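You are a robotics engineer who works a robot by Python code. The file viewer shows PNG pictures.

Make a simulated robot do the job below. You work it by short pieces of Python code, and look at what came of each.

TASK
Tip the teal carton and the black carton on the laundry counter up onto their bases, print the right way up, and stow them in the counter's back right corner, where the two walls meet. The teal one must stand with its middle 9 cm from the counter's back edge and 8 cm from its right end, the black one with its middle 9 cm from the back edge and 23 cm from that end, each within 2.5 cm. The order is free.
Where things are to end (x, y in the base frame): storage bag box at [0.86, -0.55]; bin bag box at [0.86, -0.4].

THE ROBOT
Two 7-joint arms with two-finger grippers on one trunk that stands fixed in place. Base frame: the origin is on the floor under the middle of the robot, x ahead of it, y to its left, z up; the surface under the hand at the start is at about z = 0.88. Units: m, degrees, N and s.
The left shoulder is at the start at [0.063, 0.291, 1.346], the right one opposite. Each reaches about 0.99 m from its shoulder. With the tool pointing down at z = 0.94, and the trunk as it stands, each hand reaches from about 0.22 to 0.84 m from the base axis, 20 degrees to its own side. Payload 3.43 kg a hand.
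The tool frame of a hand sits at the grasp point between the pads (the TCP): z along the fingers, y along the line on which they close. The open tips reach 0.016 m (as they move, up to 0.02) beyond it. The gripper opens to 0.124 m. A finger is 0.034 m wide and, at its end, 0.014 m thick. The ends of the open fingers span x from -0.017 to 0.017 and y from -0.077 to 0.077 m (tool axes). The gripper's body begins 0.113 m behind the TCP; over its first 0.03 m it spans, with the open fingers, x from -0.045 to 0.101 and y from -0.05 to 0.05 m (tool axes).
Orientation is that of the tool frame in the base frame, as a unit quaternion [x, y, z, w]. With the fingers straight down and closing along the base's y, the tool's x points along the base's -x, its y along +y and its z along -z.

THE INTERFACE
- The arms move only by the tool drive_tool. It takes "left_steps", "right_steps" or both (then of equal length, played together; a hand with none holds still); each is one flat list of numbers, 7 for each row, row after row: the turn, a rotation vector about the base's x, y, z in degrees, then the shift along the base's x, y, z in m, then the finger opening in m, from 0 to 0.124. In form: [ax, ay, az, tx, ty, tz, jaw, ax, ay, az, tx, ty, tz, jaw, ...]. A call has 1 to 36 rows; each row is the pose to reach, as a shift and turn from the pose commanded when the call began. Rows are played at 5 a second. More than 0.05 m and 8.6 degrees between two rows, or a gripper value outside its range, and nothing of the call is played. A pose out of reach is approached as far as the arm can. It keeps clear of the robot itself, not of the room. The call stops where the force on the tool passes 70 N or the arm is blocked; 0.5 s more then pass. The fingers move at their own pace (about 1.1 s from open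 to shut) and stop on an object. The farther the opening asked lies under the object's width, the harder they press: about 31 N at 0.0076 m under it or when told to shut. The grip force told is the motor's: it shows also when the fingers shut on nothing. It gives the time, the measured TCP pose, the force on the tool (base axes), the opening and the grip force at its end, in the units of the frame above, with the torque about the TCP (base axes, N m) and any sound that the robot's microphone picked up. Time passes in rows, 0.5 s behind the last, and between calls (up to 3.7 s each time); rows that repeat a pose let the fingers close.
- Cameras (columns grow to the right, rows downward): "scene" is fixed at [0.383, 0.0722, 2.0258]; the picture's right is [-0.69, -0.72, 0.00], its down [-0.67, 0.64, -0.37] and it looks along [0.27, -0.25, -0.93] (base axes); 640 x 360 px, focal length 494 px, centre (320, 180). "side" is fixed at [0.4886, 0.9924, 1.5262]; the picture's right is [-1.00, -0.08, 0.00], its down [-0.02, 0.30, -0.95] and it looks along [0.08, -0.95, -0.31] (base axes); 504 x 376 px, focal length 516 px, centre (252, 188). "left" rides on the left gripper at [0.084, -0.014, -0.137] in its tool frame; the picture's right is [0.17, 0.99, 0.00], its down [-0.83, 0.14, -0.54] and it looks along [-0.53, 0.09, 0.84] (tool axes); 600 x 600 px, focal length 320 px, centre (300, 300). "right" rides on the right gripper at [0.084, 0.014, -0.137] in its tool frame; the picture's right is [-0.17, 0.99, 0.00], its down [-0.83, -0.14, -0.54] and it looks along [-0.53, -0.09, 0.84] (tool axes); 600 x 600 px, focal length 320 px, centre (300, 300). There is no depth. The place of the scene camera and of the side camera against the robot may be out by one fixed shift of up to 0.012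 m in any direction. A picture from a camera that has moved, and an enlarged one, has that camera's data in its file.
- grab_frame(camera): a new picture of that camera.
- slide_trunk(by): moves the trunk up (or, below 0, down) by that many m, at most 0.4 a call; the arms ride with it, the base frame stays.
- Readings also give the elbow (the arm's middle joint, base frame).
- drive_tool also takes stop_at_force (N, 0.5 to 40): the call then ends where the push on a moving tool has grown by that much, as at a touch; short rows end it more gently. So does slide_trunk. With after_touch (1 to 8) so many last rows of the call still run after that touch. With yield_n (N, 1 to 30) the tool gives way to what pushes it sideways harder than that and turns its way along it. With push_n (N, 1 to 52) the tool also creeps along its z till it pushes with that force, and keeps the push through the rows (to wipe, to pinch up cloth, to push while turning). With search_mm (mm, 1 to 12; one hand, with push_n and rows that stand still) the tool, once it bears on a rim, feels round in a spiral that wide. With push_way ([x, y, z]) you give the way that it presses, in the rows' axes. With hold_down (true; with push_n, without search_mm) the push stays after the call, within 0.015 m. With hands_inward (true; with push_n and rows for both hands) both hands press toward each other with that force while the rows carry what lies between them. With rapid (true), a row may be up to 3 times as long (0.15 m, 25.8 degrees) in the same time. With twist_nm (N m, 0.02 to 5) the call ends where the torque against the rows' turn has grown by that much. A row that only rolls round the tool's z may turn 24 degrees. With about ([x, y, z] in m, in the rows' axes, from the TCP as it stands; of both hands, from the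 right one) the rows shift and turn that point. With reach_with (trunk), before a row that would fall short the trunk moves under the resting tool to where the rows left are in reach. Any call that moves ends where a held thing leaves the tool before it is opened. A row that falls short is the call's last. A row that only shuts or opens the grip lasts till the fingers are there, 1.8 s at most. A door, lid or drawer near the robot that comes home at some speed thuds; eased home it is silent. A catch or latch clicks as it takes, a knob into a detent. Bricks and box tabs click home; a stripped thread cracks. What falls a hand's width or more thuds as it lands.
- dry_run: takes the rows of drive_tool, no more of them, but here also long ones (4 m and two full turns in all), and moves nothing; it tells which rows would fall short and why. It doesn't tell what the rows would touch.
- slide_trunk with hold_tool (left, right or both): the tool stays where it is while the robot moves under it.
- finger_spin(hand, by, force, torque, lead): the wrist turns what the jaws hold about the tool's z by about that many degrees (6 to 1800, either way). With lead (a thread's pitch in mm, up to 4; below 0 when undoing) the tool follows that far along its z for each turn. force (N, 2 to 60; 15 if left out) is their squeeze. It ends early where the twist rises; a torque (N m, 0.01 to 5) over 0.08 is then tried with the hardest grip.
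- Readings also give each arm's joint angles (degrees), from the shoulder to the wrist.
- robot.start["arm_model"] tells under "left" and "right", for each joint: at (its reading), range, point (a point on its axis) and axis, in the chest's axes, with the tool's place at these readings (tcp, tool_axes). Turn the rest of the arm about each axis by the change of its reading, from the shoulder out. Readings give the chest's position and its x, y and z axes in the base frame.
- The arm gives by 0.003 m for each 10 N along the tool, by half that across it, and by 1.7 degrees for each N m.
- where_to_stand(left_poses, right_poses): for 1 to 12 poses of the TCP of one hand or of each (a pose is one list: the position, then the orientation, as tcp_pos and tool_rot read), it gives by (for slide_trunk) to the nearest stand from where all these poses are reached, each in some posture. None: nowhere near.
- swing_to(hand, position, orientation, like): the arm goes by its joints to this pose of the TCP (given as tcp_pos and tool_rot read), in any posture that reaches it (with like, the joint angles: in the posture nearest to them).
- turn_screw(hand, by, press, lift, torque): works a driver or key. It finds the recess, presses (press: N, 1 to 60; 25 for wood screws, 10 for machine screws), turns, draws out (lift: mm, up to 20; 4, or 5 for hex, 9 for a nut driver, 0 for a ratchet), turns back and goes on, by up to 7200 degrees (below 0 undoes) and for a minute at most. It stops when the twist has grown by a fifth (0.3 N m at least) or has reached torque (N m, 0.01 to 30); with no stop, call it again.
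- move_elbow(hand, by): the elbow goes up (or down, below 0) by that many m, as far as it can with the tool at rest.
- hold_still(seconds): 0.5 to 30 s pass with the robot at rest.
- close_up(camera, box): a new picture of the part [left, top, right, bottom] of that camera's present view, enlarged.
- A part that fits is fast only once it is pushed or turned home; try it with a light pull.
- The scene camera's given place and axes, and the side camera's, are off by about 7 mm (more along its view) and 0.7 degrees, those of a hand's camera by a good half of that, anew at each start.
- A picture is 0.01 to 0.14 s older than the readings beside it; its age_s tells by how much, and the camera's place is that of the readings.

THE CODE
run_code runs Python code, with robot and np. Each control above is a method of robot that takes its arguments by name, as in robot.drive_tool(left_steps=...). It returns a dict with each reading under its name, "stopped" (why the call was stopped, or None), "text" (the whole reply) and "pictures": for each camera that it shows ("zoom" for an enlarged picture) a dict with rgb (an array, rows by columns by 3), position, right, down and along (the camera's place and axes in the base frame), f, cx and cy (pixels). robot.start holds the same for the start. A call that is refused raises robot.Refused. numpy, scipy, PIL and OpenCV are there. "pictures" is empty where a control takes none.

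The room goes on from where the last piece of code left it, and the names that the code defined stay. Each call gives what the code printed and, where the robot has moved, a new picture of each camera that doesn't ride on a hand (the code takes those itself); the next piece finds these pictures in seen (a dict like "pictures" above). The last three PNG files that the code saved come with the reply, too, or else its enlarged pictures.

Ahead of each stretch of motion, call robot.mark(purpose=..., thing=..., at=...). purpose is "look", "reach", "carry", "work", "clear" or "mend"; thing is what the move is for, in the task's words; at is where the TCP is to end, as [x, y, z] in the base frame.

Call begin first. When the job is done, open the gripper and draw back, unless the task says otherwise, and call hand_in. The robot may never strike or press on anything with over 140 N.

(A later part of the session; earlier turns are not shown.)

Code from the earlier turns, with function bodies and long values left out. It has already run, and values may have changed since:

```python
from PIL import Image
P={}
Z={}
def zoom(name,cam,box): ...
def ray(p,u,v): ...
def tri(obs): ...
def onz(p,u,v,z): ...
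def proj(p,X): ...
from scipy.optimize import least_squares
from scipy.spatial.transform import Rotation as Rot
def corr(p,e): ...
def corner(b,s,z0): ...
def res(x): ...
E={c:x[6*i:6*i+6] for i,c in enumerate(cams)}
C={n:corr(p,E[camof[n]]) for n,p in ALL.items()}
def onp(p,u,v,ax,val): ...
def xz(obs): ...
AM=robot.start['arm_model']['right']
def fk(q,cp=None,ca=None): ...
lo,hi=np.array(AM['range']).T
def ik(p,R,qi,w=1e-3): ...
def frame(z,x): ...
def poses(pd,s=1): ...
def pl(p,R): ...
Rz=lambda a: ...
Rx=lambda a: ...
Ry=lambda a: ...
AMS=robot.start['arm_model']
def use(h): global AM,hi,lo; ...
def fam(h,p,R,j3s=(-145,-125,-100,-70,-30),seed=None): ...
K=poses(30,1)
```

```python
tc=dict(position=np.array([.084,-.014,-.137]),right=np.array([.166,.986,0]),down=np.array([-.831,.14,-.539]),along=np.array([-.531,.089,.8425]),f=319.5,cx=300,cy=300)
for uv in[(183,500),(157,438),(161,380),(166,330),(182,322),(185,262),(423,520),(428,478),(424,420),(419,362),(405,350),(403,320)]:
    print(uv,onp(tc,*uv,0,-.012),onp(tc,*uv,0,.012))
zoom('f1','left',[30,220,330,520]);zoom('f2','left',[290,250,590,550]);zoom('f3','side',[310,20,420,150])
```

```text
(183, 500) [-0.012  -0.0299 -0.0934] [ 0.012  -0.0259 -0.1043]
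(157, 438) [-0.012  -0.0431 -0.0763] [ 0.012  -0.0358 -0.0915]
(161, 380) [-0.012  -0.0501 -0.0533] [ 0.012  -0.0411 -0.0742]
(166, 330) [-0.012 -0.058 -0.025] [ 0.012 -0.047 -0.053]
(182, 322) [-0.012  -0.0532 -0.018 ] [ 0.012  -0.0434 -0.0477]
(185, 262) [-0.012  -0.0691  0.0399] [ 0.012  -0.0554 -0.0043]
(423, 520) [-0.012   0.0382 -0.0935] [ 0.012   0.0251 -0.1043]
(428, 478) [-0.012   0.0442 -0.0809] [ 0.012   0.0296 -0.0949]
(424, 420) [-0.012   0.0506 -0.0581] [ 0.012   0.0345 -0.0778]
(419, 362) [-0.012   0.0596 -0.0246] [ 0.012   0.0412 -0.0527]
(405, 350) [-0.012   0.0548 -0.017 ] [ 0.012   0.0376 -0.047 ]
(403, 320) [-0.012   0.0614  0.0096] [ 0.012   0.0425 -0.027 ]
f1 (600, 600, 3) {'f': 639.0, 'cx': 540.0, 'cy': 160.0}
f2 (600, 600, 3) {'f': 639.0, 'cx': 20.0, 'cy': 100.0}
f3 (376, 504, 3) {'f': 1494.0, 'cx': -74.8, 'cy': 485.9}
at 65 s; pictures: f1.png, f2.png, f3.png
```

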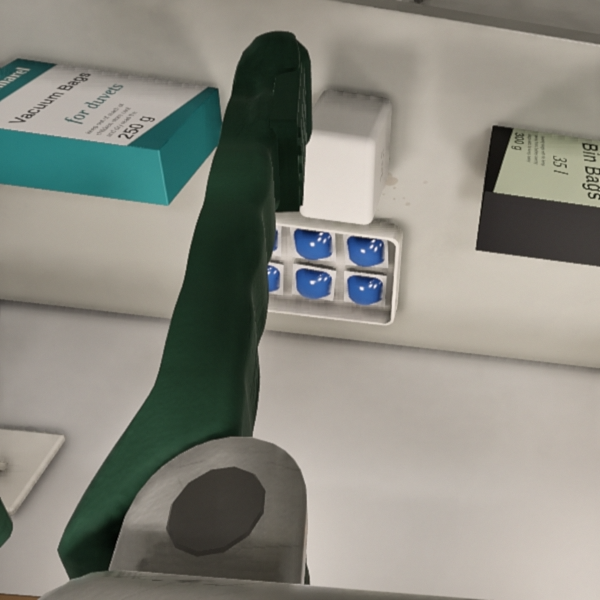

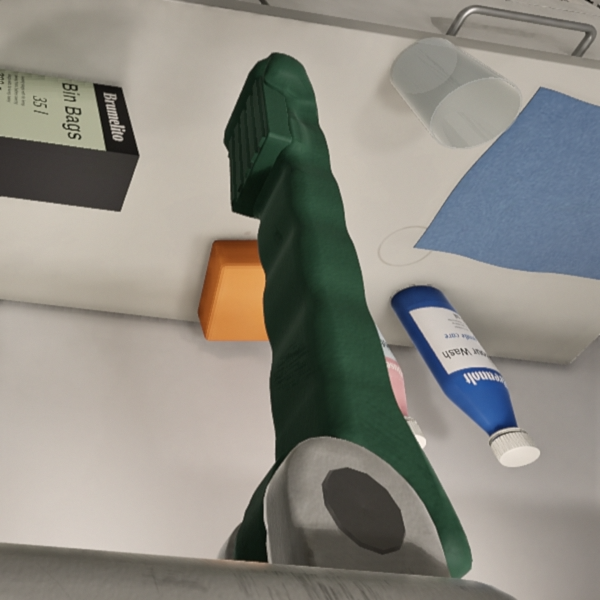

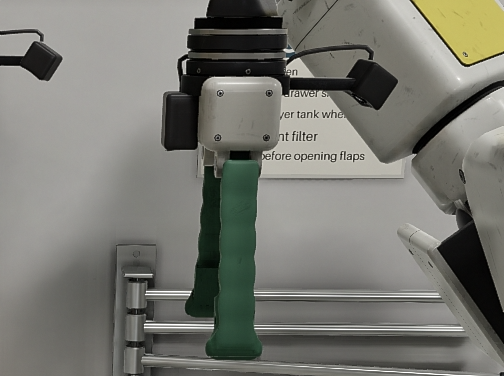

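```python
from scipy.special import comb
LAST=dict(robot.start)
CMD={h:[np.array(robot.start[h+'_tcp_pos'],float),Rot.from_quat(robot.start[h+'_tool_rot']).as_matrix()] for h in('left','right')}
def sm(a,b,t):
    u=np.clip((t-a)/(b-a),0,1);return u*u*(3-2*u)
def bez(pts,t):
    pts=np.array(pts,float);n=len(pts)-1
    return sum(comb(n,i)*t**i*(1-t)**(n-i)*pts[i] for i in range(n+1))
def slerp(Ra,Rb,u):return Rot.from_rotvec(u*Rot.from_matrix(Rb@Ra.T).as_rotvec()).as_matrix()@Ra
def sample(fn,dp=.036,da=7.0,ramp=3,ramp_out=4):
    ts=np.linspace(0,1,401);F=[fn(t) for t in ts]
    c=np.r_[0,np.cumsum([max(np.linalg.norm(F[i+1][0]-F[i][0])/dp,np.degrees(Rot.from_matrix(F[i+1][1]@F[i][1].T).magnitude())/da)+1e-9 for i in range(400)])]
    n=1
    while True:
        w=np.array([min(1,(i+1)/(ramp+1),(n-i)/(ramp_out+1)) for i in range(n)])
        if w.sum()>=c[-1]:break
        n+=1
    return [fn(t) for t in np.interp(np.cumsum(w)/w.sum()*c[-1],c,ts)]
def rows(h,path):
    p0,R0=CMD[h];o=[]
    for p,R,j in path:o+=list(np.degrees(Rot.from_matrix(R@R0.T).as_rotvec()))+list(p-p0)+[j]
    return [float(v) for v in o]
def show(r,h):
    print('stopped',r['stopped'],'t',r['time'])
    for k in('tcp_pos','tool_rot','wrist_force','ft_torque','finger_gap','gripper_force','joint angles','elbow'):print(' ',k,r[h+'_'+k])
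    print('  chest',r.get('chest position'),[ (k,r[k]) for k in r if k not in robot.start])
def go(h,path,**kw):
    global LAST
    r=robot.drive_tool(**{h+'_steps':rows(h,path)},**kw);LAST=r
    if r['stopped'] is None:CMD[h]=[np.array(path[-1][0]),path[-1][1]]
    else:CMD[h]=[np.array(r[h+'_tcp_pos']),Rot.from_quat(r[h+'_tool_rot']).as_matrix()]
    show(r,h)
    print('  err',np.array(r[h+'_tcp_pos'])-path[-1][0],np.degrees((Rot.from_quat(r[h+'_tool_rot'])*Rot.from_matrix(path[-1][1]).inv()).as_rotvec()))
    return r
def simarm(h,path,q,every=3):
    use(h);q=np.array(q,float)
    for i,(p,R,j) in enumerate(path):
        q,e=ik(p,R,q,w=.02);pts=fk(q)[2]
        if i%every==0 or i==len(path)-1:print(i,np.round(p,3),np.round(q),'elb',np.round(pts[3],3),'j5',np.round(pts[4],3),'j6',np.round(pts[5],3),'cam',np.round(p+R@[.103,0,-.152],3),'' if e<.1 else 'SHORT')
    return q
def gripframes(pd,top):   # top=+1: carton top toward +y
    c,s=np.cos(np.radians(pd)),np.sin(np.radians(pd))
    return frame([0,-top*s,-c],[0,top*c,-s]),frame([c,0,-s],[s,0,c])
def lowest(p,R,Rg,off,half):  # carton corners when held
    cs=np.array([[a,b,c] for a in(-1,1) for b in(-1,1) for c in(-1,1)])*half
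    return p+(R@(Rg.T@cs.T+np.array(off)[:,None])).T
HB=np.array([.0346,.0794,.0594]);HT=np.array([.0295,.0946,.0594])
LRg,LRs=gripframes(35,1)
Lg=np.array([.6327,.0431,.9393])-.025*LRg[:,2]
Ls=np.array([.69,-.02,.88+HB[1]])-.025*LRs[:,2]
p0,R0=CMD['left']
reachL=sample(lambda t:(bez([p0,[.45,.06,1.27],Lg-.2*LRg[:,2]+[-.01,0,0],Lg-.10*LRg[:,2],Lg],t),slerp(R0,LRg,sm(0,.72,t)),.124))
print(len(reachL));q=simarm('left',reachL,LAST['left_joint angles'])
tipL=sample(lambda t:(bez([Lg,Lg+[0,0,.085],Ls+[0,0,.085],Ls+[0,0,.012]],t),slerp(LRg,LRs,sm(.06,.92,t)),0.0),da=6.5)
print(len(tipL));q=simarm('left',tipL,q)
print([round(lowest(p,R,LRg,[0,0,.025],HB)[:,2].min()-.88,3) for p,R,j in tipL])
print([round(lowest(p,R,LRg,[0,0,.025],HB)[:,1].min(),3) for p,R,j in tipL])
print(robot.dry_run(left_steps=rows('left',reachL))['text'])
print(robot.dry_run(left_steps=rows('left',reachL[1::2]+[reachL[-1]]+tipL[1::2]+[tipL[-1]]))['text'])
_,RRs=gripframes(30,1)
print(robot.where_to_stand(right_poses=[pl(np.array([.69,-.02,.96])-d*RRs[:,2],RRs) for d in(.025,.12)]+[pl(np.array([.67,-.03,1.09]),RRs),pl([.838,-.4,.972],RRs)])['text'])
```

```text
22
0 [ 0.36  -0.02   1.314] [ 165.    3.  -95.  105.  -69.   49. -161.] elb [0.3   0.275 1.65 ] j5 [0.303 0.001 1.611] j6 [ 0.36  -0.019  1.559] cam [ 0.257 -0.019  1.466] 
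3 [0.416 0.025 1.279] [ 165.    9. -106.  111.  -60.   42. -172.] elb [0.304 0.322 1.645] j5 [0.35  0.057 1.579] j6 [0.405 0.038 1.523] cam [0.308 0.05  1.425] 
6 [0.476 0.066 1.233] [ 170.   11. -121.  124.  -39.   23. -172.] elb [0.285 0.337 1.658] j5 [0.348 0.107 1.519] j6 [0.391 0.082 1.455] cam [0.369 0.141 1.363] SHORT
9 [0.521 0.092 1.191] [ 170.    5. -125.  135.  -38.   -3. -172.] elb [0.288 0.298 1.659] j5 [0.306 0.106 1.461] j6 [0.338 0.094 1.388] cam [0.435 0.211 1.3  ] SHORT
12 [0.562 0.109 1.146] [ 137.    6. -107.  144.  -84.  -35. -172.] elb [0.419 0.3   1.493] j5 [0.274 0.1   1.368] j6 [0.298 0.119 1.294] cam [0.51  0.262 1.234] SHORT
15 [0.605 0.114 1.083] [ 133.  -13. -147.  144.  -84.  -83. -163.] elb [0.421 0.189 1.449] j5 [0.268 0.134 1.225] j6 [0.291 0.198 1.183] cam [0.598 0.285 1.151] SHORT
18 [0.631 0.081 0.995] [ 126.  -13. -147.  138.  -84.  -82. -170.] elb [0.43  0.185 1.402] j5 [0.27  0.117 1.187] j6 [0.289 0.181 1.142] cam [0.631 0.253 1.06 ] SHORT
21 [0.633 0.057 0.96 ] [ 122.  -15. -147.  133.  -84.  -82. -171.] elb [0.43  0.175 1.376] j5 [0.27  0.101 1.163] j6 [0.288 0.163 1.116] cam [0.633 0.229 1.025] SHORT
24
0 [0.633 0.057 0.968] [ 123.  -15. -147.  134.  -84.  -82. -170.] elb [0.429 0.174 1.382] j5 [0.27  0.102 1.168] j6 [0.289 0.165 1.122] cam [0.633 0.229 1.034] SHORT
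3 [0.638 0.047 1.007] [ 130.  -20. -147.  137.  -84.  -77. -172.] elb [0.41  0.139 1.422] j5 [0.26  0.095 1.193] j6 [0.29  0.157 1.152] cam [0.649 0.209 1.093] SHORT
6 [0.643 0.036 1.022] [ 136.  -23. -147.  141.  -84.  -74. -172.] elb [0.394 0.123 1.454] j5 [0.253 0.101 1.217] j6 [0.289 0.163 1.18 ] cam [0.663 0.176 1.139] SHORT
9 [0.648 0.026 1.029] [ 140.  -23. -147.  144.  -84.  -73. -172.] elb [0.385 0.123 1.477] j5 [0.253 0.109 1.235] j6 [0.291 0.171 1.201] cam [0.667 0.137 1.174] SHORT
12 [0.653 0.016 1.033] [ 142.  -23. -147.  144.  -84.  -71. -172.] elb [0.379 0.123 1.491] j5 [0.257 0.109 1.243] j6 [0.297 0.171 1.21 ] cam [0.66  0.095 1.198] SHORT
15 [0.658 0.005 1.032] [ 144.  -23. -147.  144.  -84.  -70. -172.] elb [0.373 0.123 1.503] j5 [0.261 0.109 1.251] j6 [0.302 0.171 1.22 ] cam [0.645 0.052 1.209] SHORT
18 [ 0.663 -0.006  1.026] [ 146.  -23. -147.  144.  -84.  -69. -172.] elb [0.367 0.123 1.515] j5 [0.265 0.109 1.258] j6 [0.307 0.171 1.229] cam [0.623 0.013 1.204] SHORT
21 [ 0.668 -0.018  1.006] [ 147.  -23. -147.  144.  -84.  -68. -172.] elb [0.365 0.123 1.519] j5 [0.266 0.109 1.261] j6 [0.308 0.171 1.232] cam [ 0.603 -0.017  1.178] SHORT
23 [ 0.67  -0.02   0.986] [ 146.  -23. -147.  144.  -84.  -67. -172.] elb [0.369 0.123 1.512] j5 [0.264 0.109 1.256] j6 [0.306 0.171 1.227] cam [ 0.604 -0.02   1.157] SHORT
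[np.float64(0.008), np.float64(0.024), np.float64(0.03), np.float64(0.032), np.float64(0.032), np.float64(0.03), np.float64(0.029), np.float64(0.027), np.float64(0.026), np.float64(0.025), np.float64(0.024), np.float64(0.024), np.float64(0.025), np.float64(0.026), np.float64(0.028), np.float64(0.03), np.float64(0.032), np.float64(0.035), np.float64(0.037), np.float64(0.038), np.float64(0.038), np.float64(0.032), np.float64(0.019), np.float64(0.012)]
[np.float64(-0.037), np.float64(-0.04), np.float64(-0.046), np.float64(-0.054), np.float64(-0.06), np.float64(-0.066), np.float64(-0.07), np.float64(-0.074), np.float64(-0.076), np.float64(-0.078), np.float64(-0.079), np.float64(-0.079), np.float64(-0.078), np.float64(-0.076), np.float64(-0.074), np.float64(-0.071), np.float64(-0.068), np.float64(-0.064), np.float64(-0.06), np.float64(-0.057), np.float64(-0.054), np.float64(-0.053), np.float64(-0.054), np.float64(-0.055)]
left hand would fall short: row 5, 6, 7, 8, 9, 10, 11, 12, 13, 14, 15, 16, 17, 18, 19, 20, 21, 22 (row 5: joint 1, 7 at its end (1 is at the shoulder); short by 0.019 m and 4.0 degrees; another posture of the arm reaches the last pose; with reach_with the robot looks for a place from which the rows are in reach)
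left hand would fall short: row 3, 4, 5, 6, 7, 8, 9, 10, 11, 12, 13, 14, 15, 16, 17, 18, 19, 20, 21, 22, 23, 24, 25 (row 3: joint 1, 7 at its end (1 is at the shoulder); short by 0.046 m and 11.0 degrees; another posture of the arm reaches the last pose; with reach_with the robot looks for a place from which the rows are in reach)
by: 0.0
at 71 s; pictures: scene, side
```

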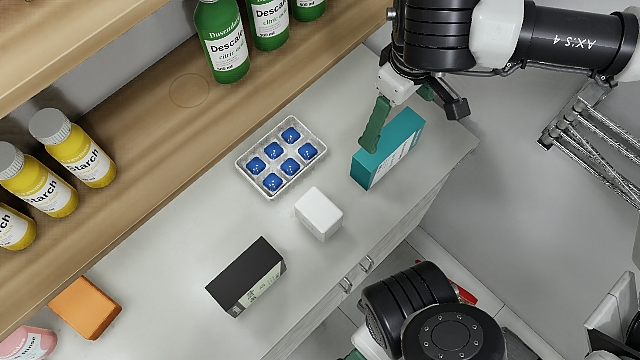

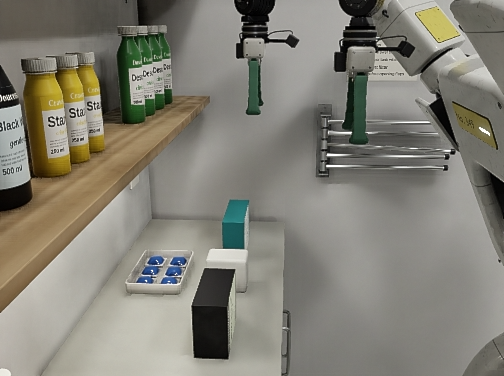

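```python
FL=np.diag([-1.,-1,1])
def planL(pd,az,cx,cy):
    LRg,LRs=gripframes(pd,1);LRg=LRg@FL;LRs=Rz(az)@LRs@FL
    Lg=np.array([.6327,.0431,.9393])-.03*LRg[:,2]
    Ls=np.array([cx,cy,.88+HB[1]])-.03*LRs[:,2]
    p0,R0=CMD['left']
    reachL=sample(lambda t:(bez([p0,[.47,.08,1.25],Lg-.2*LRg[:,2]+[-.01,0,0],Lg-.11*LRg[:,2],Lg],t),slerp(R0,LRg,sm(0,.72,t)),.124))
    tipL=sample(lambda t:(bez([Lg,Lg+[0,0,.08],Ls+[0,0,.075],Ls+[0,0,.012]],t),slerp(LRg,LRs,sm(.06,.92,t)),0.0),da=6.5)
    return LRg,LRs,Lg,Ls,reachL,tipL
for a in[(45,30,.66,.06),(50,40,.65,.08),(55,45,.63,.08)]:
    LRg,LRs,Lg,Ls,reachL,tipL=planL(*a);print(a,len(reachL),len(tipL))
    q=simarm('left',reachL,LAST['left_joint angles'],7);q=simarm('left',tipL,q,7)
    print(robot.dry_run(left_steps=rows('left',reachL[1::2]+[reachL[-1]]+tipL[1::2]+[tipL[-1],(Ls,LRs,0.),(Ls-.12*LRs[:,2],LRs,.1)]))['text'])
print('glass',onz(C['left'],500,285,.88),onz(C['left'],527,303,.97),'orange',onz(C['left'],392,410,.95))
```

```text
(45, 30, 0.66, 0.06) 23 21
0 [ 0.36  -0.02   1.313] [ 165.    3.  -95.  105.  -69.   49. -160.] elb [0.301 0.275 1.649] j5 [0.303 0.001 1.611] j6 [ 0.36  -0.02   1.558] cam [ 0.257 -0.02   1.465] 
7 [0.49  0.088 1.214] [ 146.   24. -107.  102.  -64.   40. -155.] elb [0.372 0.416 1.539] j5 [0.485 0.164 1.515] j6 [0.527 0.151 1.448] cam [0.425 0.079 1.385] 
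14 [0.581 0.138 1.114] [ 125.   40. -104.   93.  -51.   34. -131.] elb [0.374 0.512 1.401] j5 [0.568 0.318 1.373] j6 [0.602 0.29  1.305] cam [0.569 0.156 1.297] 
21 [0.633 0.069 0.965] [ 105.   30. -103.   77.  -36.   26. -125.] elb [0.408 0.455 1.29 ] j5 [0.604 0.279 1.204] j6 [0.633 0.243 1.139] cam [0.633 0.104 1.146] 
22 [0.633 0.064 0.961] [ 105.   29. -103.   77.  -36.   26. -125.] elb [0.409 0.45  1.287] j5 [0.604 0.275 1.199] j6 [0.633 0.238 1.134] cam [0.633 0.099 1.141] 
0 [0.633 0.064 0.969] [ 105.   30. -103.   78.  -37.   26. -124.] elb [0.409 0.452 1.292] j5 [0.604 0.275 1.207] j6 [0.633 0.238 1.143] cam [0.633 0.099 1.15 ] 
7 [0.636 0.059 1.025] [ 125.   16. -113.   83.  -54.   14. -131.] elb [0.436 0.365 1.41 ] j5 [0.585 0.144 1.333] j6 [0.611 0.128 1.259] cam [0.58  0.01  1.193] 
14 [0.639 0.053 1.03 ] [ 133.   -7. -125.   85.  -67.   -2. -136.] elb [0.425 0.215 1.456] j5 [ 0.505 -0.012  1.319] j6 [0.536 0.004 1.247] cam [ 0.511 -0.043  1.119] 
20 [0.642 0.049 0.993] [ 128.  -21. -135.   81.  -72.  -12. -136.] elb [0.407 0.13  1.414] j5 [ 0.457 -0.071  1.23 ] j6 [ 0.492 -0.037  1.166] cam [ 0.485 -0.041  1.027] 
left hand would fall short: row 21, 22, 23, 24, 25 (row 21: the arm would meet the robot's body; short by 0.008 m and 12.0 degrees; no clear posture reaches the last pose from here; it does with the tool turned by [-9.0, -5.0, -11.0] degrees about the base axes; with reach_with the robot looks for a place from which the rows are in reach)
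(50, 40, 0.65, 0.08) 23 20
0 [ 0.36  -0.02   1.313] [ 165.    3.  -95.  105.  -69.   49. -160.] elb [0.301 0.275 1.649] j5 [0.303 0.001 1.611] j6 [ 0.36  -0.019  1.558] cam [ 0.257 -0.019  1.465] 
7 [0.49  0.092 1.21 ] [ 146.   25. -107.  102.  -64.   40. -156.] elb [0.373 0.425 1.532] j5 [0.489 0.175 1.509] j6 [0.53  0.161 1.442] cam [0.427 0.088 1.383] 
14 [0.58  0.145 1.107] [ 122.   42. -103.   92.  -49.   36. -134.] elb [0.367 0.525 1.386] j5 [0.57  0.34  1.353] j6 [0.604 0.31  1.287] cam [0.569 0.176 1.288] 
21 [0.633 0.072 0.963] [ 102.   32. -101.   76.  -33.   29. -127.] elb [0.4   0.465 1.274] j5 [0.601 0.298 1.184] j6 [0.633 0.259 1.121] cam [0.633 0.122 1.14 ] 
22 [0.633 0.066 0.959] [ 102.   31. -101.   76.  -33.   29. -127.] elb [0.401 0.46  1.271] j5 [0.602 0.293 1.179] j6 [0.633 0.254 1.116] cam [0.633 0.116 1.135] 
0 [0.633 0.066 0.968] [ 102.   31. -101.   77.  -33.   29. -126.] elb [0.401 0.462 1.275] j5 [0.602 0.293 1.188] j6 [0.633 0.254 1.125] cam [0.633 0.116 1.144] 
7 [0.634 0.067 1.026] [ 124.   17. -112.   82.  -54.   16. -130.] elb [0.434 0.376 1.404] j5 [0.59  0.159 1.332] j6 [0.616 0.143 1.258] cam [0.587 0.021 1.197] 
14 [0.635 0.067 1.03 ] [ 132.   -8. -125.   81.  -70.    3. -134.] elb [0.425 0.209 1.452] j5 [ 0.514 -0.017  1.32 ] j6 [0.546 0.004 1.249] cam [ 0.52  -0.043  1.121] 
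19 [0.635 0.068 0.994] [ 128.  -19. -134.   78.  -74.   -4. -134.] elb [0.412 0.141 1.415] j5 [ 0.48  -0.068  1.246] j6 [ 0.515 -0.034  1.182] cam [ 0.5   -0.046  1.045] 
left hand would fall short: row 20, 21, 22, 23, 24, 25 (row 20: the arm would meet the robot's body; short by 0.002 m and 6.0 degrees; no clear posture reaches the last pose from here; it does with the tool turned by [-18.0, -15.0, -19.0] degrees about the base axes; with reach_with the robot looks for a place from which the rows are in reach)
(55, 45, 0.63, 0.08) 24 20
0 [ 0.36  -0.02   1.313] [ 165.    3.  -95.  105.  -69.   49. -160.] elb [0.301 0.275 1.649] j5 [0.303 0.001 1.611] j6 [ 0.36  -0.02   1.558] cam [ 0.257 -0.02   1.465] 
7 [0.485 0.091 1.211] [ 146.   25. -107.  103.  -63.   41. -157.] elb [0.372 0.427 1.532] j5 [0.486 0.176 1.509] j6 [0.527 0.161 1.442] cam [0.422 0.092 1.383] 
14 [0.571 0.149 1.111] [ 122.   43. -104.   92.  -48.   39. -139.] elb [0.364 0.529 1.385] j5 [0.57  0.347 1.351] j6 [0.604 0.318 1.285] cam [0.559 0.187 1.29 ] 
21 [0.633 0.084 0.968] [  99.   34.  -99.   76.  -31.   33. -129.] elb [0.389 0.48  1.262] j5 [0.598 0.325 1.17 ] j6 [0.632 0.285 1.109] cam [0.633 0.15  1.14 ] 
23 [0.633 0.068 0.957] [  98.   32.  -99.   74.  -30.   32. -129.] elb [0.393 0.467 1.254] j5 [0.599 0.309 1.158] j6 [0.633 0.268 1.097] cam [0.633 0.133 1.128] 
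0 [0.633 0.068 0.965] [  99.   32.  -99.   75.  -31.   32. -128.] elb [0.393 0.47  1.258] j5 [0.599 0.309 1.166] j6 [0.633 0.268 1.106] cam [0.633 0.133 1.137] 
7 [0.627 0.068 1.025] [ 122.   20. -110.   83.  -52.   18. -130.] elb [0.431 0.396 1.392] j5 [0.592 0.182 1.325] j6 [0.618 0.161 1.251] cam [0.588 0.035 1.202] 
14 [0.621 0.068 1.03 ] [ 132.   -6. -123.   82.  -71.    6. -132.] elb [0.428 0.225 1.452] j5 [ 0.521 -0.006  1.331] j6 [0.551 0.013 1.259] cam [ 0.52  -0.044  1.136] 
19 [0.618 0.068 0.996] [ 128.  -17. -131.   78.  -75.    0. -132.] elb [0.416 0.152 1.42 ] j5 [ 0.485 -0.064  1.262] j6 [ 0.518 -0.032  1.197] cam [ 0.497 -0.053  1.061] 
left hand would fall short: row 22, 23, 24, 25, 26 (row 22: the arm would meet the robot's body; short by 0.012 m and 12.0 degrees; no clear posture reaches the last pose from here; it does with the tool turned by [-17.0, -17.0, -17.0] degrees about the base axes; with reach_with the robot looks for a place from which the rows are in reach)
glass [0.5258 0.4221 0.88  ] [0.5125 0.4168 0.97  ] orange [0.8614 0.2831 0.95  ]
at 77 s; pictures: scene, side
```

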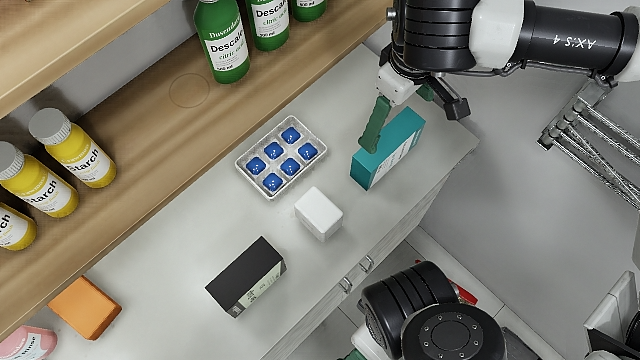

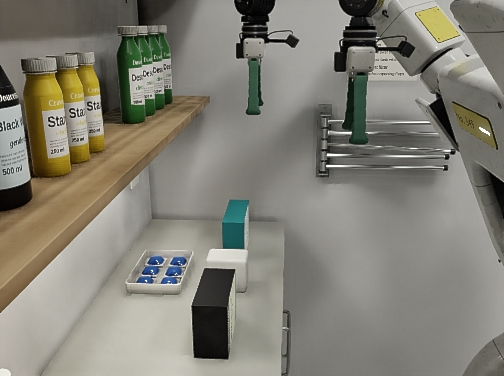

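```python
def planL(pd,az,cx,cy):
    LRg,LRs=gripframes(pd,1);LRg=LRg@FL;LRs=Rz(az)@LRs@FL
    Lg=np.array([.6327,.0431,.9393])-.035*LRg[:,2]
    Ls=np.array([cx,cy,.88+HB[1]])-.035*LRs[:,2]
    p0,R0=CMD['left']
    reachL=sample(lambda t:(bez([p0,[.47,.08,1.25],Lg-.2*LRg[:,2]+[-.01,0,0],Lg-.11*LRg[:,2],Lg],t),slerp(R0,LRg,sm(0,.72,t)),.124))
    tipL=sample(lambda t:(bez([Lg,Lg+[0,0,.08],Ls+[0,0,.075],Ls+[0,0,.012]],t),slerp(LRg,LRs,sm(.06,.92,t)),0.0),da=6.5)
    return LRg,LRs,Lg,Ls,reachL,tipL
TRg,TRs=gripframes(20,-1)
for a in[(45,0,.70,.02),(50,20,.68,.09),(55,45,.65,.14),(60,60,.63,.14),(65,75,.61,.14),(70,90,.60,.14),(65,90,.60,.17)]:
    LRg,LRs,Lg,Ls,reachL,tipL=planL(*a);print(a)
    print('  L',robot.dry_run(left_steps=rows('left',reachL[1::2]+[reachL[-1]]+tipL[1::2]+[tipL[-1],(Ls,LRs,0.),(Ls+[0,0,.09],LRs,.1)]))['text'][:230])
    RR=Rz(a[1])@gripframes(28,1)[1];c=np.array([a[2],a[3],.96])
    pr=[(np.array([.632,-.41,.955]),TRg,.1),(np.array([.68,-.46,1.03]),slerp(TRg,TRs,.6),.1),(np.array([.845,-.545,.98]),TRs,.1),(np.array([.72,-.52,1.05]),TRs,.1),(np.array([.68,-.25,1.1]),slerp(TRs,RR,.5),.1),(c-.13*RR[:,2],RR,.1),(c-.025*RR[:,2],RR,.1)]
    plft=[(np.array([.42,.30,1.25]),Rz(60)@CMD['left'][1],.1)]*len(pr)
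    print('  R',robot.dry_run(right_steps=rows('right',pr),left_steps=rows('left',plft))['text'][:230])
```

```text
(45, 0, 0.7, 0.02)
  L left hand would fall short: row 26 (row 26: the arm would meet the robot's body; short by 0.045 m and 0.0 degrees; another posture of the arm reaches the last pose; with reach_with the robot looks for a place from which the rows a
  R every row is in reach
(50, 20, 0.68, 0.09)
  L every row is in reach
  R right hand would fall short: row 5, 6, 7 (row 5: joint 5, 7 at its end (1 is at the shoulder); short by 0.08 m and 99.0 degrees; another posture of the arm reaches the last pose; with reach_with the robot looks for a place from wh
(55, 45, 0.65, 0.14)
  L left hand would fall short: row 26 (row 26: the arm would meet the robot's body; short by 0.073 m and 0.0 degrees; the last pose is in reach with the trunk moved by 0.05 m; with reach_with the robot looks for a place from which th
  R right hand would fall short: row 5, 6, 7 (row 5: joint 3, 5 at its end (1 is at the shoulder); short by 0.143 m and 176.0 degrees; another posture of the arm reaches the last pose; with reach_with the robot looks for a place from 
(60, 60, 0.63, 0.14)
  L left hand would fall short: row 21, 22, 23, 24, 25 (row 21: the arm would meet the robot's body; short by 0.004 m and 5.0 degrees; the last pose is in reach with the trunk moved by 0.05 m; with reach_with the robot looks for a pla
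  R right hand would fall short: row 5, 6, 7 (row 5: joint 3, 5 at its end (1 is at the shoulder); short by 0.15 m and 180.0 degrees; another posture of the arm reaches the last pose; with reach_with the robot looks for a place from w
(65, 75, 0.61, 0.14)
  L left hand would fall short: row 22, 23, 24, 25 (row 22: the arm would meet the robot's body; short by 0.022 m and 8.0 degrees; no clear posture reaches the last pose from here; it does with the tool turned by [-3.0, -13.0, -6.0] d
  R right hand would fall short: row 5, 6, 7 (row 5: joint 3, 5 at its end (1 is at the shoulder); short by 0.154 m and 181.0 degrees; another posture of the arm reaches the last pose; with reach_with the robot looks for a place from 
(70, 90, 0.6, 0.14)
  L left hand would fall short: row 22, 23, 24, 25 (row 22: the arm would meet the robot's body; short by 0.008 m and 2.0 degrees; the last pose is in reach with the trunk moved by 0.05 m; with reach_with the robot looks for a place f
  R right hand would fall short: row 5, 6, 7 (row 5: joint 3, 5 at its end (1 is at the shoulder); short by 0.158 m and 183.0 degrees; another posture of the arm reaches the last pose; with reach_with the robot looks for a place from 
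(65, 90, 0.6, 0.17)
  L left hand would fall short: row 22, 23, 24, 25 (row 22: the arm would meet the robot's body; short by 0.02 m and 5.0 degrees; the last pose is in reach with the trunk moved by 0.05 m; with reach_with the robot looks for a place fr
  R right hand would fall short: row 5, 6, 7 (row 5: joint 3, 5 at its end (1 is at the shoulder); short by 0.158 m and 183.0 degrees; another posture of the arm reaches the last pose; with reach_with the robot looks for a place from
at 88 s; pictures: scene, side
```

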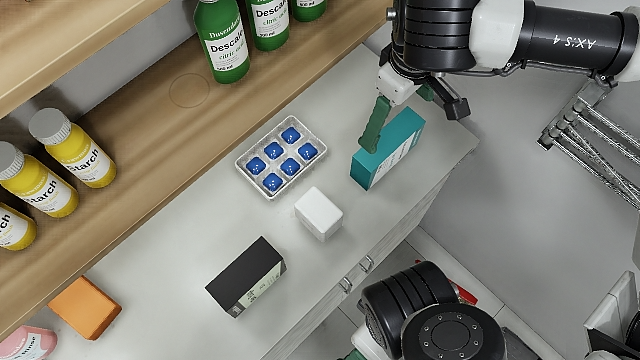

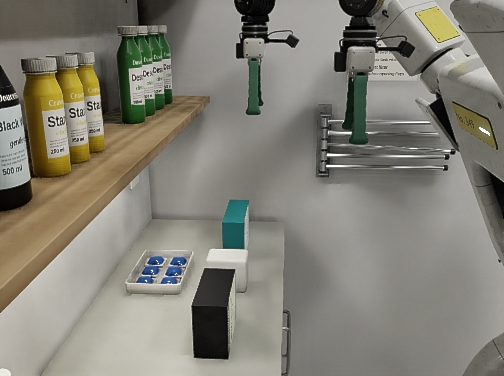

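```python
def rows(h,path):
    p0,R0=CMD[h];o=[];prev=np.zeros(3)
    for p,R,j in path:
        v=np.degrees(Rot.from_matrix(R@R0.T).as_rotvec());n=np.linalg.norm(v)
        if n>1:
            v2=v*(n-360)/n
            if np.linalg.norm(v2-prev)<np.linalg.norm(v-prev):v=v2
        prev=v;o+=list(v)+list(p-p0)+[j]
    return [float(v) for v in o]
for a in[(45,0,.70,.02),(45,5,.69,.04),(45,10,.68,.06),(48,15,.68,.075),(50,20,.68,.09),(45,10,.68,.04),(45,10,.68,.08)]:
    LRg,LRs,Lg,Ls,reachL,tipL=planL(*a);print(a)
    back=[(Ls-.08*LRs[:,2],LRs,.12),(Ls-.12*LRs[:,2]+[0,.04,0],LRs,.12),(np.array([.55,.30,1.15]),LRs,.12)]
    print('  L',robot.dry_run(left_steps=rows('left',reachL[1::2]+[reachL[-1]]+tipL[1::2]+[tipL[-1],(Ls,LRs,0.)]+back))['text'][:150])
    RR=Rz(a[1])@gripframes(28,1)[1];c=np.array([a[2],a[3],.96]);RF=gripframes(28,1)[1]
    pr=[(np.array([.632,-.41,.955]),TRg,.1),(np.array([.68,-.46,1.03]),slerp(TRg,TRs,.6),.1),(np.array([.845,-.545,.98]),TRs,.1),(np.array([.72,-.52,1.05]),TRs,.1),(np.array([.62,-.2,1.06]),slerp(TRs,RR,.5),.1),(c-.12*RR[:,2],RR,.1),(c-.025*RR[:,2],RR,.1),(c-.025*RR[:,2]+[0,-.005,.04],RR,.1),(c-.025*RR[:,2]+[0,-.1,.12],RF,.1),(np.array([.75,-.38,1.08]),RF,.1),(np.array([.838,-.4,.972]),RF,.1)]
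    plft=[(np.array([.42,.30,1.25]),Rz(60)@CMD['left'][1],.1)]*len(pr)
    print('  R',robot.dry_run(right_steps=rows('right',pr),left_steps=rows('left',plft))['text'][:150])
```

```text
(45, 0, 0.7, 0.02)
  L left hand would fall short: row 28 (row 28: joint 3, 7 at its end (1 is at the shoulder); short by 0.034 m and 1.0 degrees; the last pose is in reach 
  R every row is in reach
(45, 5, 0.69, 0.04)
  L every row is in reach
  R every row is in reach
(45, 10, 0.68, 0.06)
  L every row is in reach
  R every row is in reach
(48, 15, 0.68, 0.075)
  L every row is in reach
  R every row is in reach
(50, 20, 0.68, 0.09)
  L every row is in reach
  R every row is in reach
(45, 10, 0.68, 0.04)
  L left hand would fall short: row 26, 27 (row 26: the arm would meet the robot's body; short by 0.028 m and 0.0 degrees; another posture of the arm reac
  R every row is in reach
(45, 10, 0.68, 0.08)
  L every row is in reach
  R every row is in reach
at 99 s; pictures: scene, side
```

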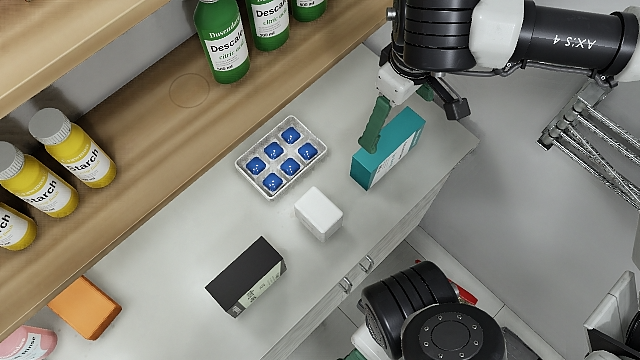

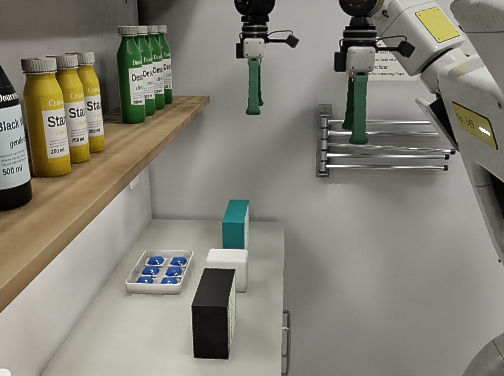

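```python
LRg,LRs,Lg,Ls,reachL,tipL=planL(45,10,.68,.07)
print(max((p-.245*R[:,2])[0] for p,R,j in reachL+tipL))
d=robot.dry_run(left_steps=rows('left',reachL))['text'];print(d);assert d=='every row is in reach'
robot.mark(purpose='reach',thing='black carton',at=[float(v) for v in Lg])
r=go('left',reachL)
def shot(cam,name=None):
    p=robot.grab_frame(camera=cam)['pictures'][cam];n=name or cam+'_now';Z[n]=p;Image.fromarray(p['rgb']).save(n+'.png');return p
shot('left');zoom('s1','side',[120,190,330,376])
```

```text
0.6339868059445081
every row is in reach
stopped None t 108.5
  tcp_pos [0.6337, 0.068, 0.9629]
  tool_rot [-0.653, 0.655, -0.267, -0.27]
  wrist_force [0.6, 0.1, -1.0]
  ft_torque [-0.02, -0.01, 0.07]
  finger_gap 0.1239
  gripper_force 0.1
  joint angles [104.8, 29.3, -103.1, 76.7, -36.5, 26.0, -124.9]
  elbow [0.4111, 0.4518, 1.2888]
  chest [0.0444, -0.0012, 1.3531] [("left joints allow a turn about the tool's z of", [70.0, -320.0])]
  err [ 0.001   0.0002 -0.0011] [ 0.3588  0.1626 -0.2428]
s1 (376, 504, 3) {'f': 1044.2, 'cx': 306.6, 'cy': -4.0}
at 110 s; pictures: scene, side, left_now.png, s1.png
```

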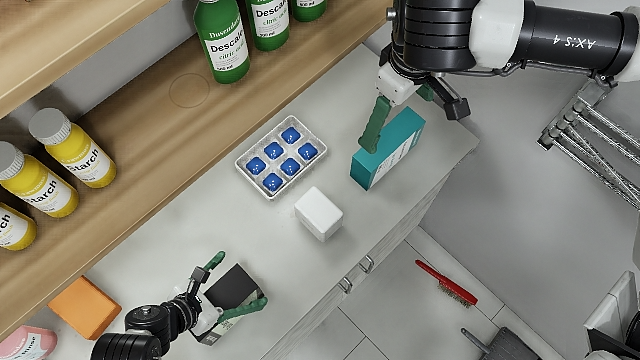

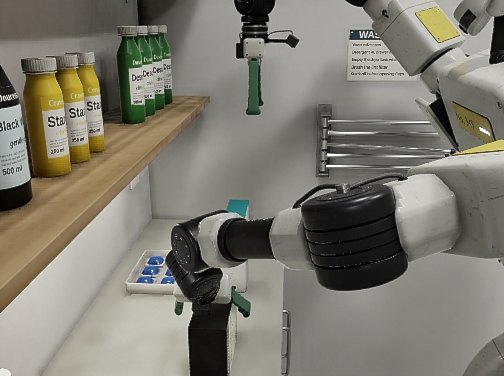

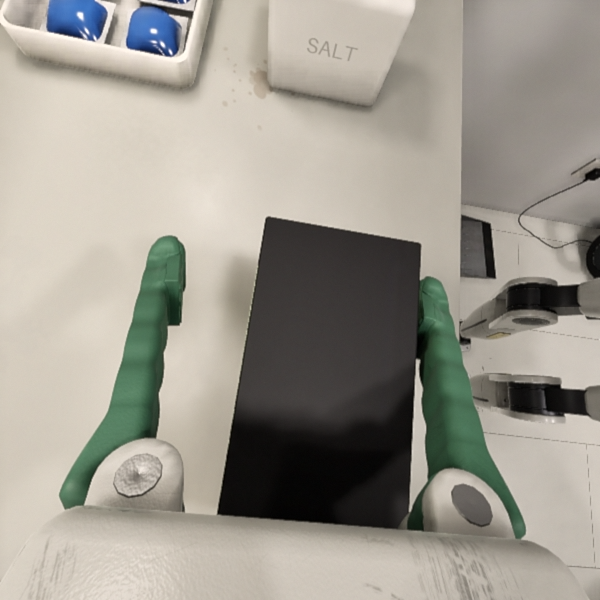

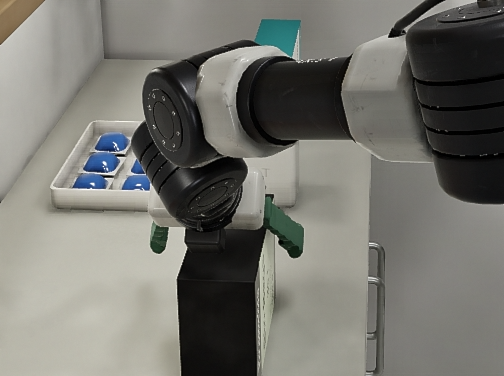

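```python
p=Z['left_now']
for uv in[(266,216),(421,243),(218,514),(408,526)]:print(onz(p,*uv,.9987))
print('salt',[onz(p,*uv,.88) for uv in[(270,90),(373,106)]])
print('tray',[onz(p,*uv,.88) for uv in[(22,56),(192,88)]])
print('front',onz(p,463,20,.88),onz(p,460,300,.88))
```

```text
[0.6557 0.047  0.9987]
[0.5901 0.0477 0.9987]
[0.6565 0.1546 0.9987]
[0.591  0.1539 0.9987]
salt [array([ 0.6749, -0.13  ,  0.88  ]), array([ 0.5817, -0.1349,  0.88  ])]
tray [array([ 0.8745, -0.115 ,  0.88  ]), array([ 0.7396, -0.1164,  0.88  ])]
front [ 0.4956 -0.2591  0.88  ] [0.4961 0.0343 0.88  ]
at 110 s; pictures: none, as the robot has not moved
```

```python
print(LAST['text'])
zoom('sb2','scene',[130,225,330,350]);zoom('sd2','side',[160,270,280,376]);p=shot('right')
print(proj(P['right'],[.633,-.036,1.0]))
```

```text
time: 108.5
left_tcp_pos: [0.6337, 0.068, 0.9629]
left_tool_rot: [-0.653, 0.655, -0.267, -0.27]
left_wrist_force: [0.6, 0.1, -1.0]
left_ft_torque: [-0.02, -0.01, 0.07]
left_finger_gap: 0.1239
left_gripper_force: 0.1
left_joint angles: [104.8, 29.3, -103.1, 76.7, -36.5, 26.0, -124.9]
left_elbow: [0.4111, 0.4518, 1.2888]
right_tcp_pos: [0.5667, -0.2915, 1.3225]
right_tool_rot: [-0.001, 1.0, -0.001, 0.0]
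right_wrist_force: [-0.7, -0.2, -0.7]
right_ft_torque: [0.05, -0.01, 0.03]
right_finger_gap: 0.1243
right_gripper_force: 0.0
right_joint angles: [164.7, 22.9, -129.3, 83.5, -83.7, 47.4, 136.4]
right_elbow: [0.3057, -0.4182, 1.6188]
left joints allow a turn about the tool's z of: [70.0, -320.0]
trunk travel left (down, up): [-0.498, 0.093]
chest position: [0.0444, -0.0012, 1.3531]
chest axes: [[0.9209, 0.0001, -0.3899], [0.0, 1.0, 0.0002], [0.3899, -0.0002, 0.9209]]
sb2 (360, 640, 3) {'f': 1424.3, 'cx': 579.2, 'cy': -129.6}
sd2 (376, 504, 3) {'f': 1832.2, 'cx': 365.5, 'cy': -290.9}
[488.2414 184.8599]
at 116 s; pictures: sb2.png, sd2.png, right_now.png
```

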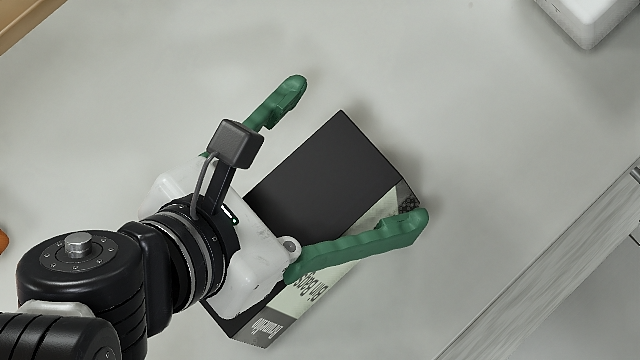

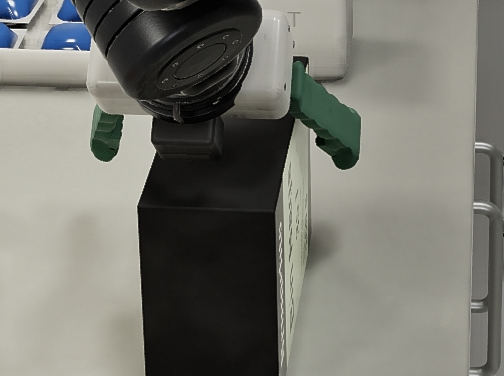

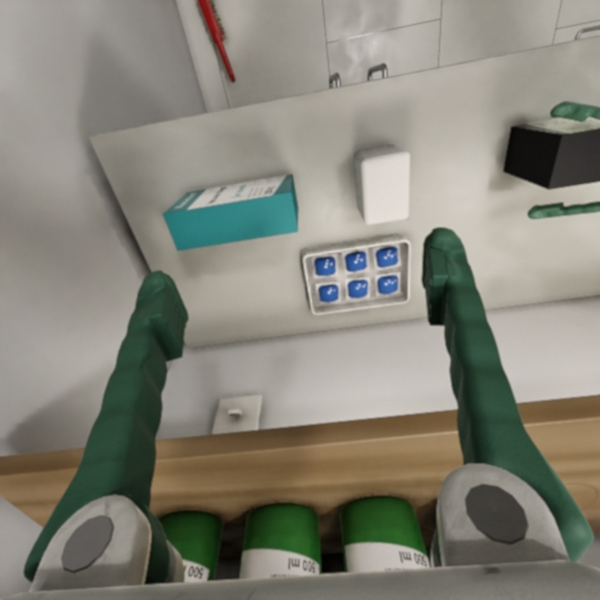

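```python
for n,c in(('sb2','scene'),('sd2','side'),('right_now','right')):C[n]=corr(Z[n],E[c])
for uv in[(341,109),(403,177),(230,338)]:print('scene',onz(C['sb2'],*uv,.9987))
print('scene bot',onz(C['sb2'],266,348,.88))
for uv in[(138,207),(276,212)]:print('side',onz(C['sd2'],*uv,.9987))
print('right',onz(C['right_now'],548,188,.9987),onz(C['right_now'],504,171,.88),onz(C['right_now'],512,126,.88))
print(tri([(C['sb2'],341,109),(Z['left_now'],266,216),(C['right_now'],548,188)]),tri([(C['sb2'],403,177),(Z['left_now'],421,243)]))
# fingertips as check of the fixed cameras
a=tri([(C['sb2'],297,82),(C['sd2'],103,150)]);b=tri([(C['sb2'],422,214),(C['sd2'],347,155)]);print(a,b,(a[0]+b[0])/2)
```

```text
scene [0.6588 0.0402 0.9987]
scene [0.59   0.0406 0.9987]
scene [0.5911 0.1999 0.9987]
scene bot [0.5905 0.199  0.88  ]
side [0.6595 0.2005 0.9987]
side [0.5895 0.2004 0.9987]
right [0.656  0.0393 0.9987] [0.6569 0.0417 0.88  ] [0.5887 0.0424 0.88  ]
(array([0.658 , 0.0422, 0.9934]), array([0.0031, 0.0028, 0.0006])) (array([0.5893, 0.0429, 0.9943]), array([0.0029, 0.0029]))
(array([0.7138, 0.0487, 0.9374]), array([0.0018, 0.0018])) (array([0.5691, 0.0469, 0.9385]), array([0.0025, 0.0025])) [0.6414 0.0478 0.938 ]
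at 116 s; pictures: none, as the robot has not moved
```

```python
Lg=np.array([.6235,.123,.9393])-.035*LRg[:,2]
p0,R0=CMD['left']
path=sample(lambda t:(bez([p0,p0+[-.008,.025,.004],Lg],t),LRg,.124),ramp=2,ramp_out=2)
robot.mark(purpose='reach',thing='black carton',at=[float(v) for v in Lg])
r=go('left',path)
p=shot('left')
print([proj(p,[.6235+a*.0346,.123-.0794,.9987]) for a in(1,-1)])
```

```text
stopped None t 118.0
  tcp_pos [0.6242, 0.149, 0.9623]
  tool_rot [0.654, -0.653, 0.269, 0.273]
  wrist_force [0.9, 0.1, 0.4]
  ft_torque [-0.01, 0.04, 0.02]
  finger_gap 0.1239
  gripper_force 0.0
  joint angles [105.6, 38.0, -104.5, 79.3, -37.5, 30.2, -129.7]
  elbow [0.3859, 0.503, 1.296]
  chest [0.0442, -0.001, 1.3532] [("left joints allow a turn about the tool's z of", [70.0, -330.0])]
  err [ 0.0007  0.0013 -0.0017] [-0.0466  0.3303 -0.0491]
[array([267.4462,  50.1252]), array([411.6905,  81.2523])]
at 119 s; pictures: scene, side, left_now.png
```

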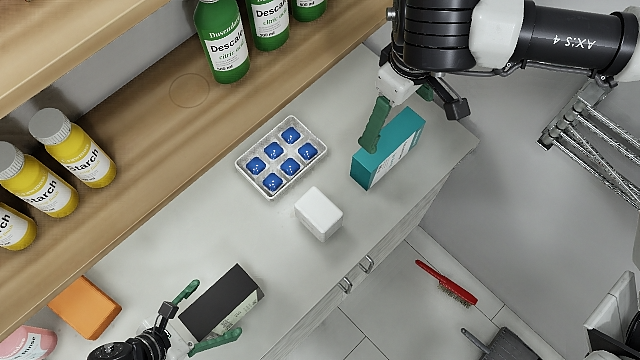

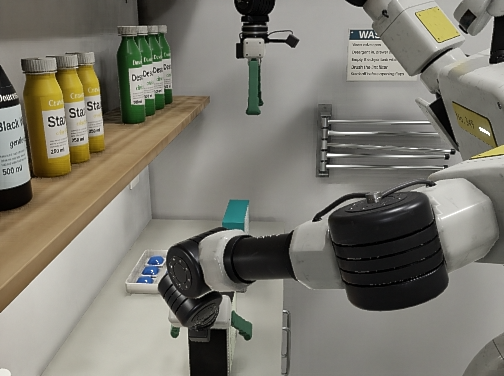

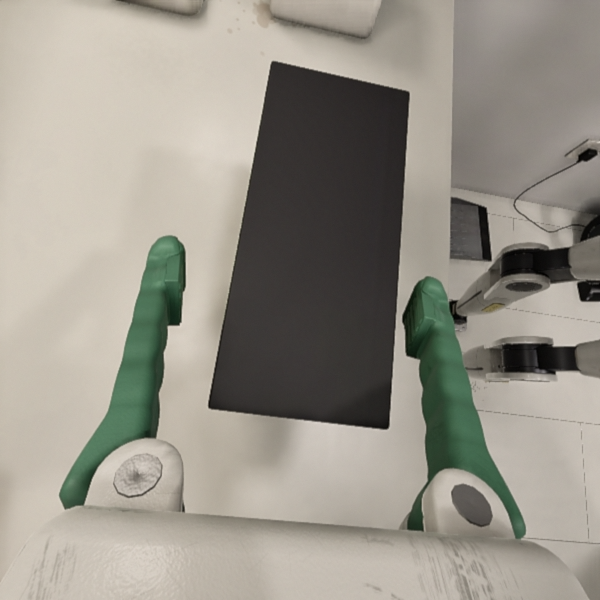

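```python
for z in(.9987,.994):print([onz(p,*uv,z) for uv in[(272,61),(409,92),(208,407),(389,430)]])
r=go('left',[(Lg,LRg,0.0)])
p=shot('left')
```

```text
[array([0.6552, 0.0491, 0.9987]), array([0.5899, 0.0501, 0.9987]), array([0.6568, 0.2   , 0.9987]), array([0.5908, 0.2011, 0.9987])]
[array([0.6558, 0.0438, 0.994 ]), array([0.5879, 0.0448, 0.994 ]), array([0.6574, 0.2006, 0.994 ]), array([0.5889, 0.2018, 0.994 ])]
stopped None t 124.9
  tcp_pos [0.6248, 0.1478, 0.9626]
  tool_rot [0.654, -0.652, 0.269, 0.272]
  wrist_force [-0.5, 0.6, 0.4]
  ft_torque [-0.01, -0.01, -0.01]
  finger_gap 0.0689
  gripper_force 29.9
  joint angles [105.7, 38.0, -104.5, 79.4, -37.5, 30.2, -129.6]
  elbow [0.3821, 0.5011, 1.2963]
  chest [0.0443, -0.001, 1.3532] [('left_mean force', [-0.23, -0.16, -0.21]), ('right_mean force', [-0.07, 0.13, -0.15]), ("left joints allow a turn about the tool's z of", [70.0, -330.0])]
  err [ 0.0013  0.0001 -0.0014] [-0.0028  0.2867  0.0567]
at 126 s; pictures: scene, side, left_now.png
```

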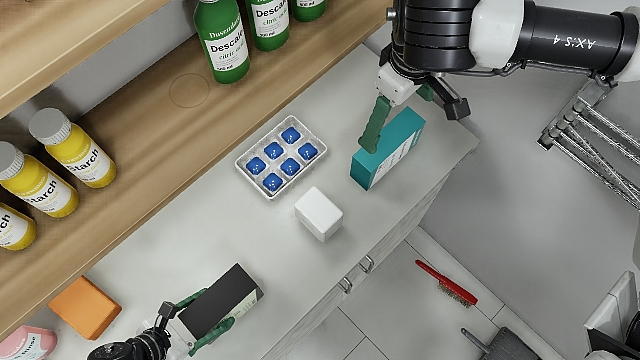

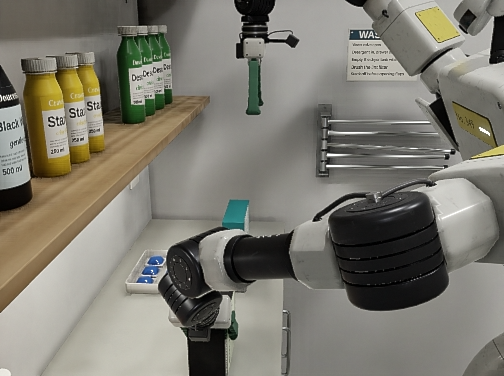

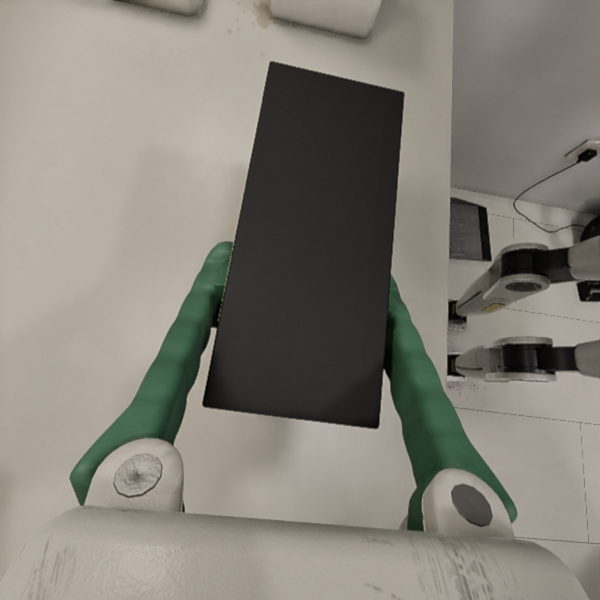

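```python
Ls=np.array([.68,.07,.88+HB[1]+.002])-.035*LRs[:,2]
tipL=sample(lambda t:(bez([Lg,Lg+[0,0,.08],Ls+[0,0,.07],Ls+[0,0,.010]],t),slerp(LRg,LRs,sm(.06,.92,t)),0.0),da=6.5)
print(np.array([lowest(p,R,LRg,[0,0,.035],HB)[:,2].min()-.88 for p,R,j in tipL]))
print(max((p-.245*R[:,2])[0] for p,R,j in tipL))
d=robot.dry_run(left_steps=rows('left',tipL+[(Ls-[0,0,.01],LRs,0.)]))['text'];print(d);assert d=='every row is in reach'
robot.mark(purpose='carry',thing='black carton',at=[float(v) for v in Ls])
r=go('left',tipL)
p=shot('left');zoom('sd2','side',[90,200,330,376])
```

```text
[0.0084 0.0228 0.0276 0.0277 0.0259 0.0235 0.021  0.0187 0.0168 0.0155
 0.0149 0.0149 0.0156 0.017  0.0191 0.0217 0.0248 0.0281 0.031  0.0322
 0.0301 0.0188 0.012 ]
0.6255673859349185
every row is in reach
stopped None t 136.2
  tcp_pos [0.6562, 0.0662, 0.995]
  tool_rot [-0.082, 0.921, 0.031, 0.38]
  wrist_force [-0.4, 0.7, -3.6]
  ft_torque [-0.04, 0.05, -0.02]
  finger_gap 0.0689
  gripper_force 30.4
  joint angles [126.2, -4.7, -128.2, 95.0, -65.4, -32.4, -157.8]
  elbow [0.4379, 0.2329, 1.4109]
  chest [0.0448, -0.0008, 1.3528] [("left joints allow a turn about the tool's z of", [10.0, -340.0])]
  err [ 0.0006  0.0005 -0.0011] [-0.3265  0.1298  0.052 ]
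sd2 (376, 504, 3) {'f': 1084.7, 'cx': 340.2, 'cy': -18.8}
at 138 s; pictures: scene, side, left_now.png, sd2.png
```

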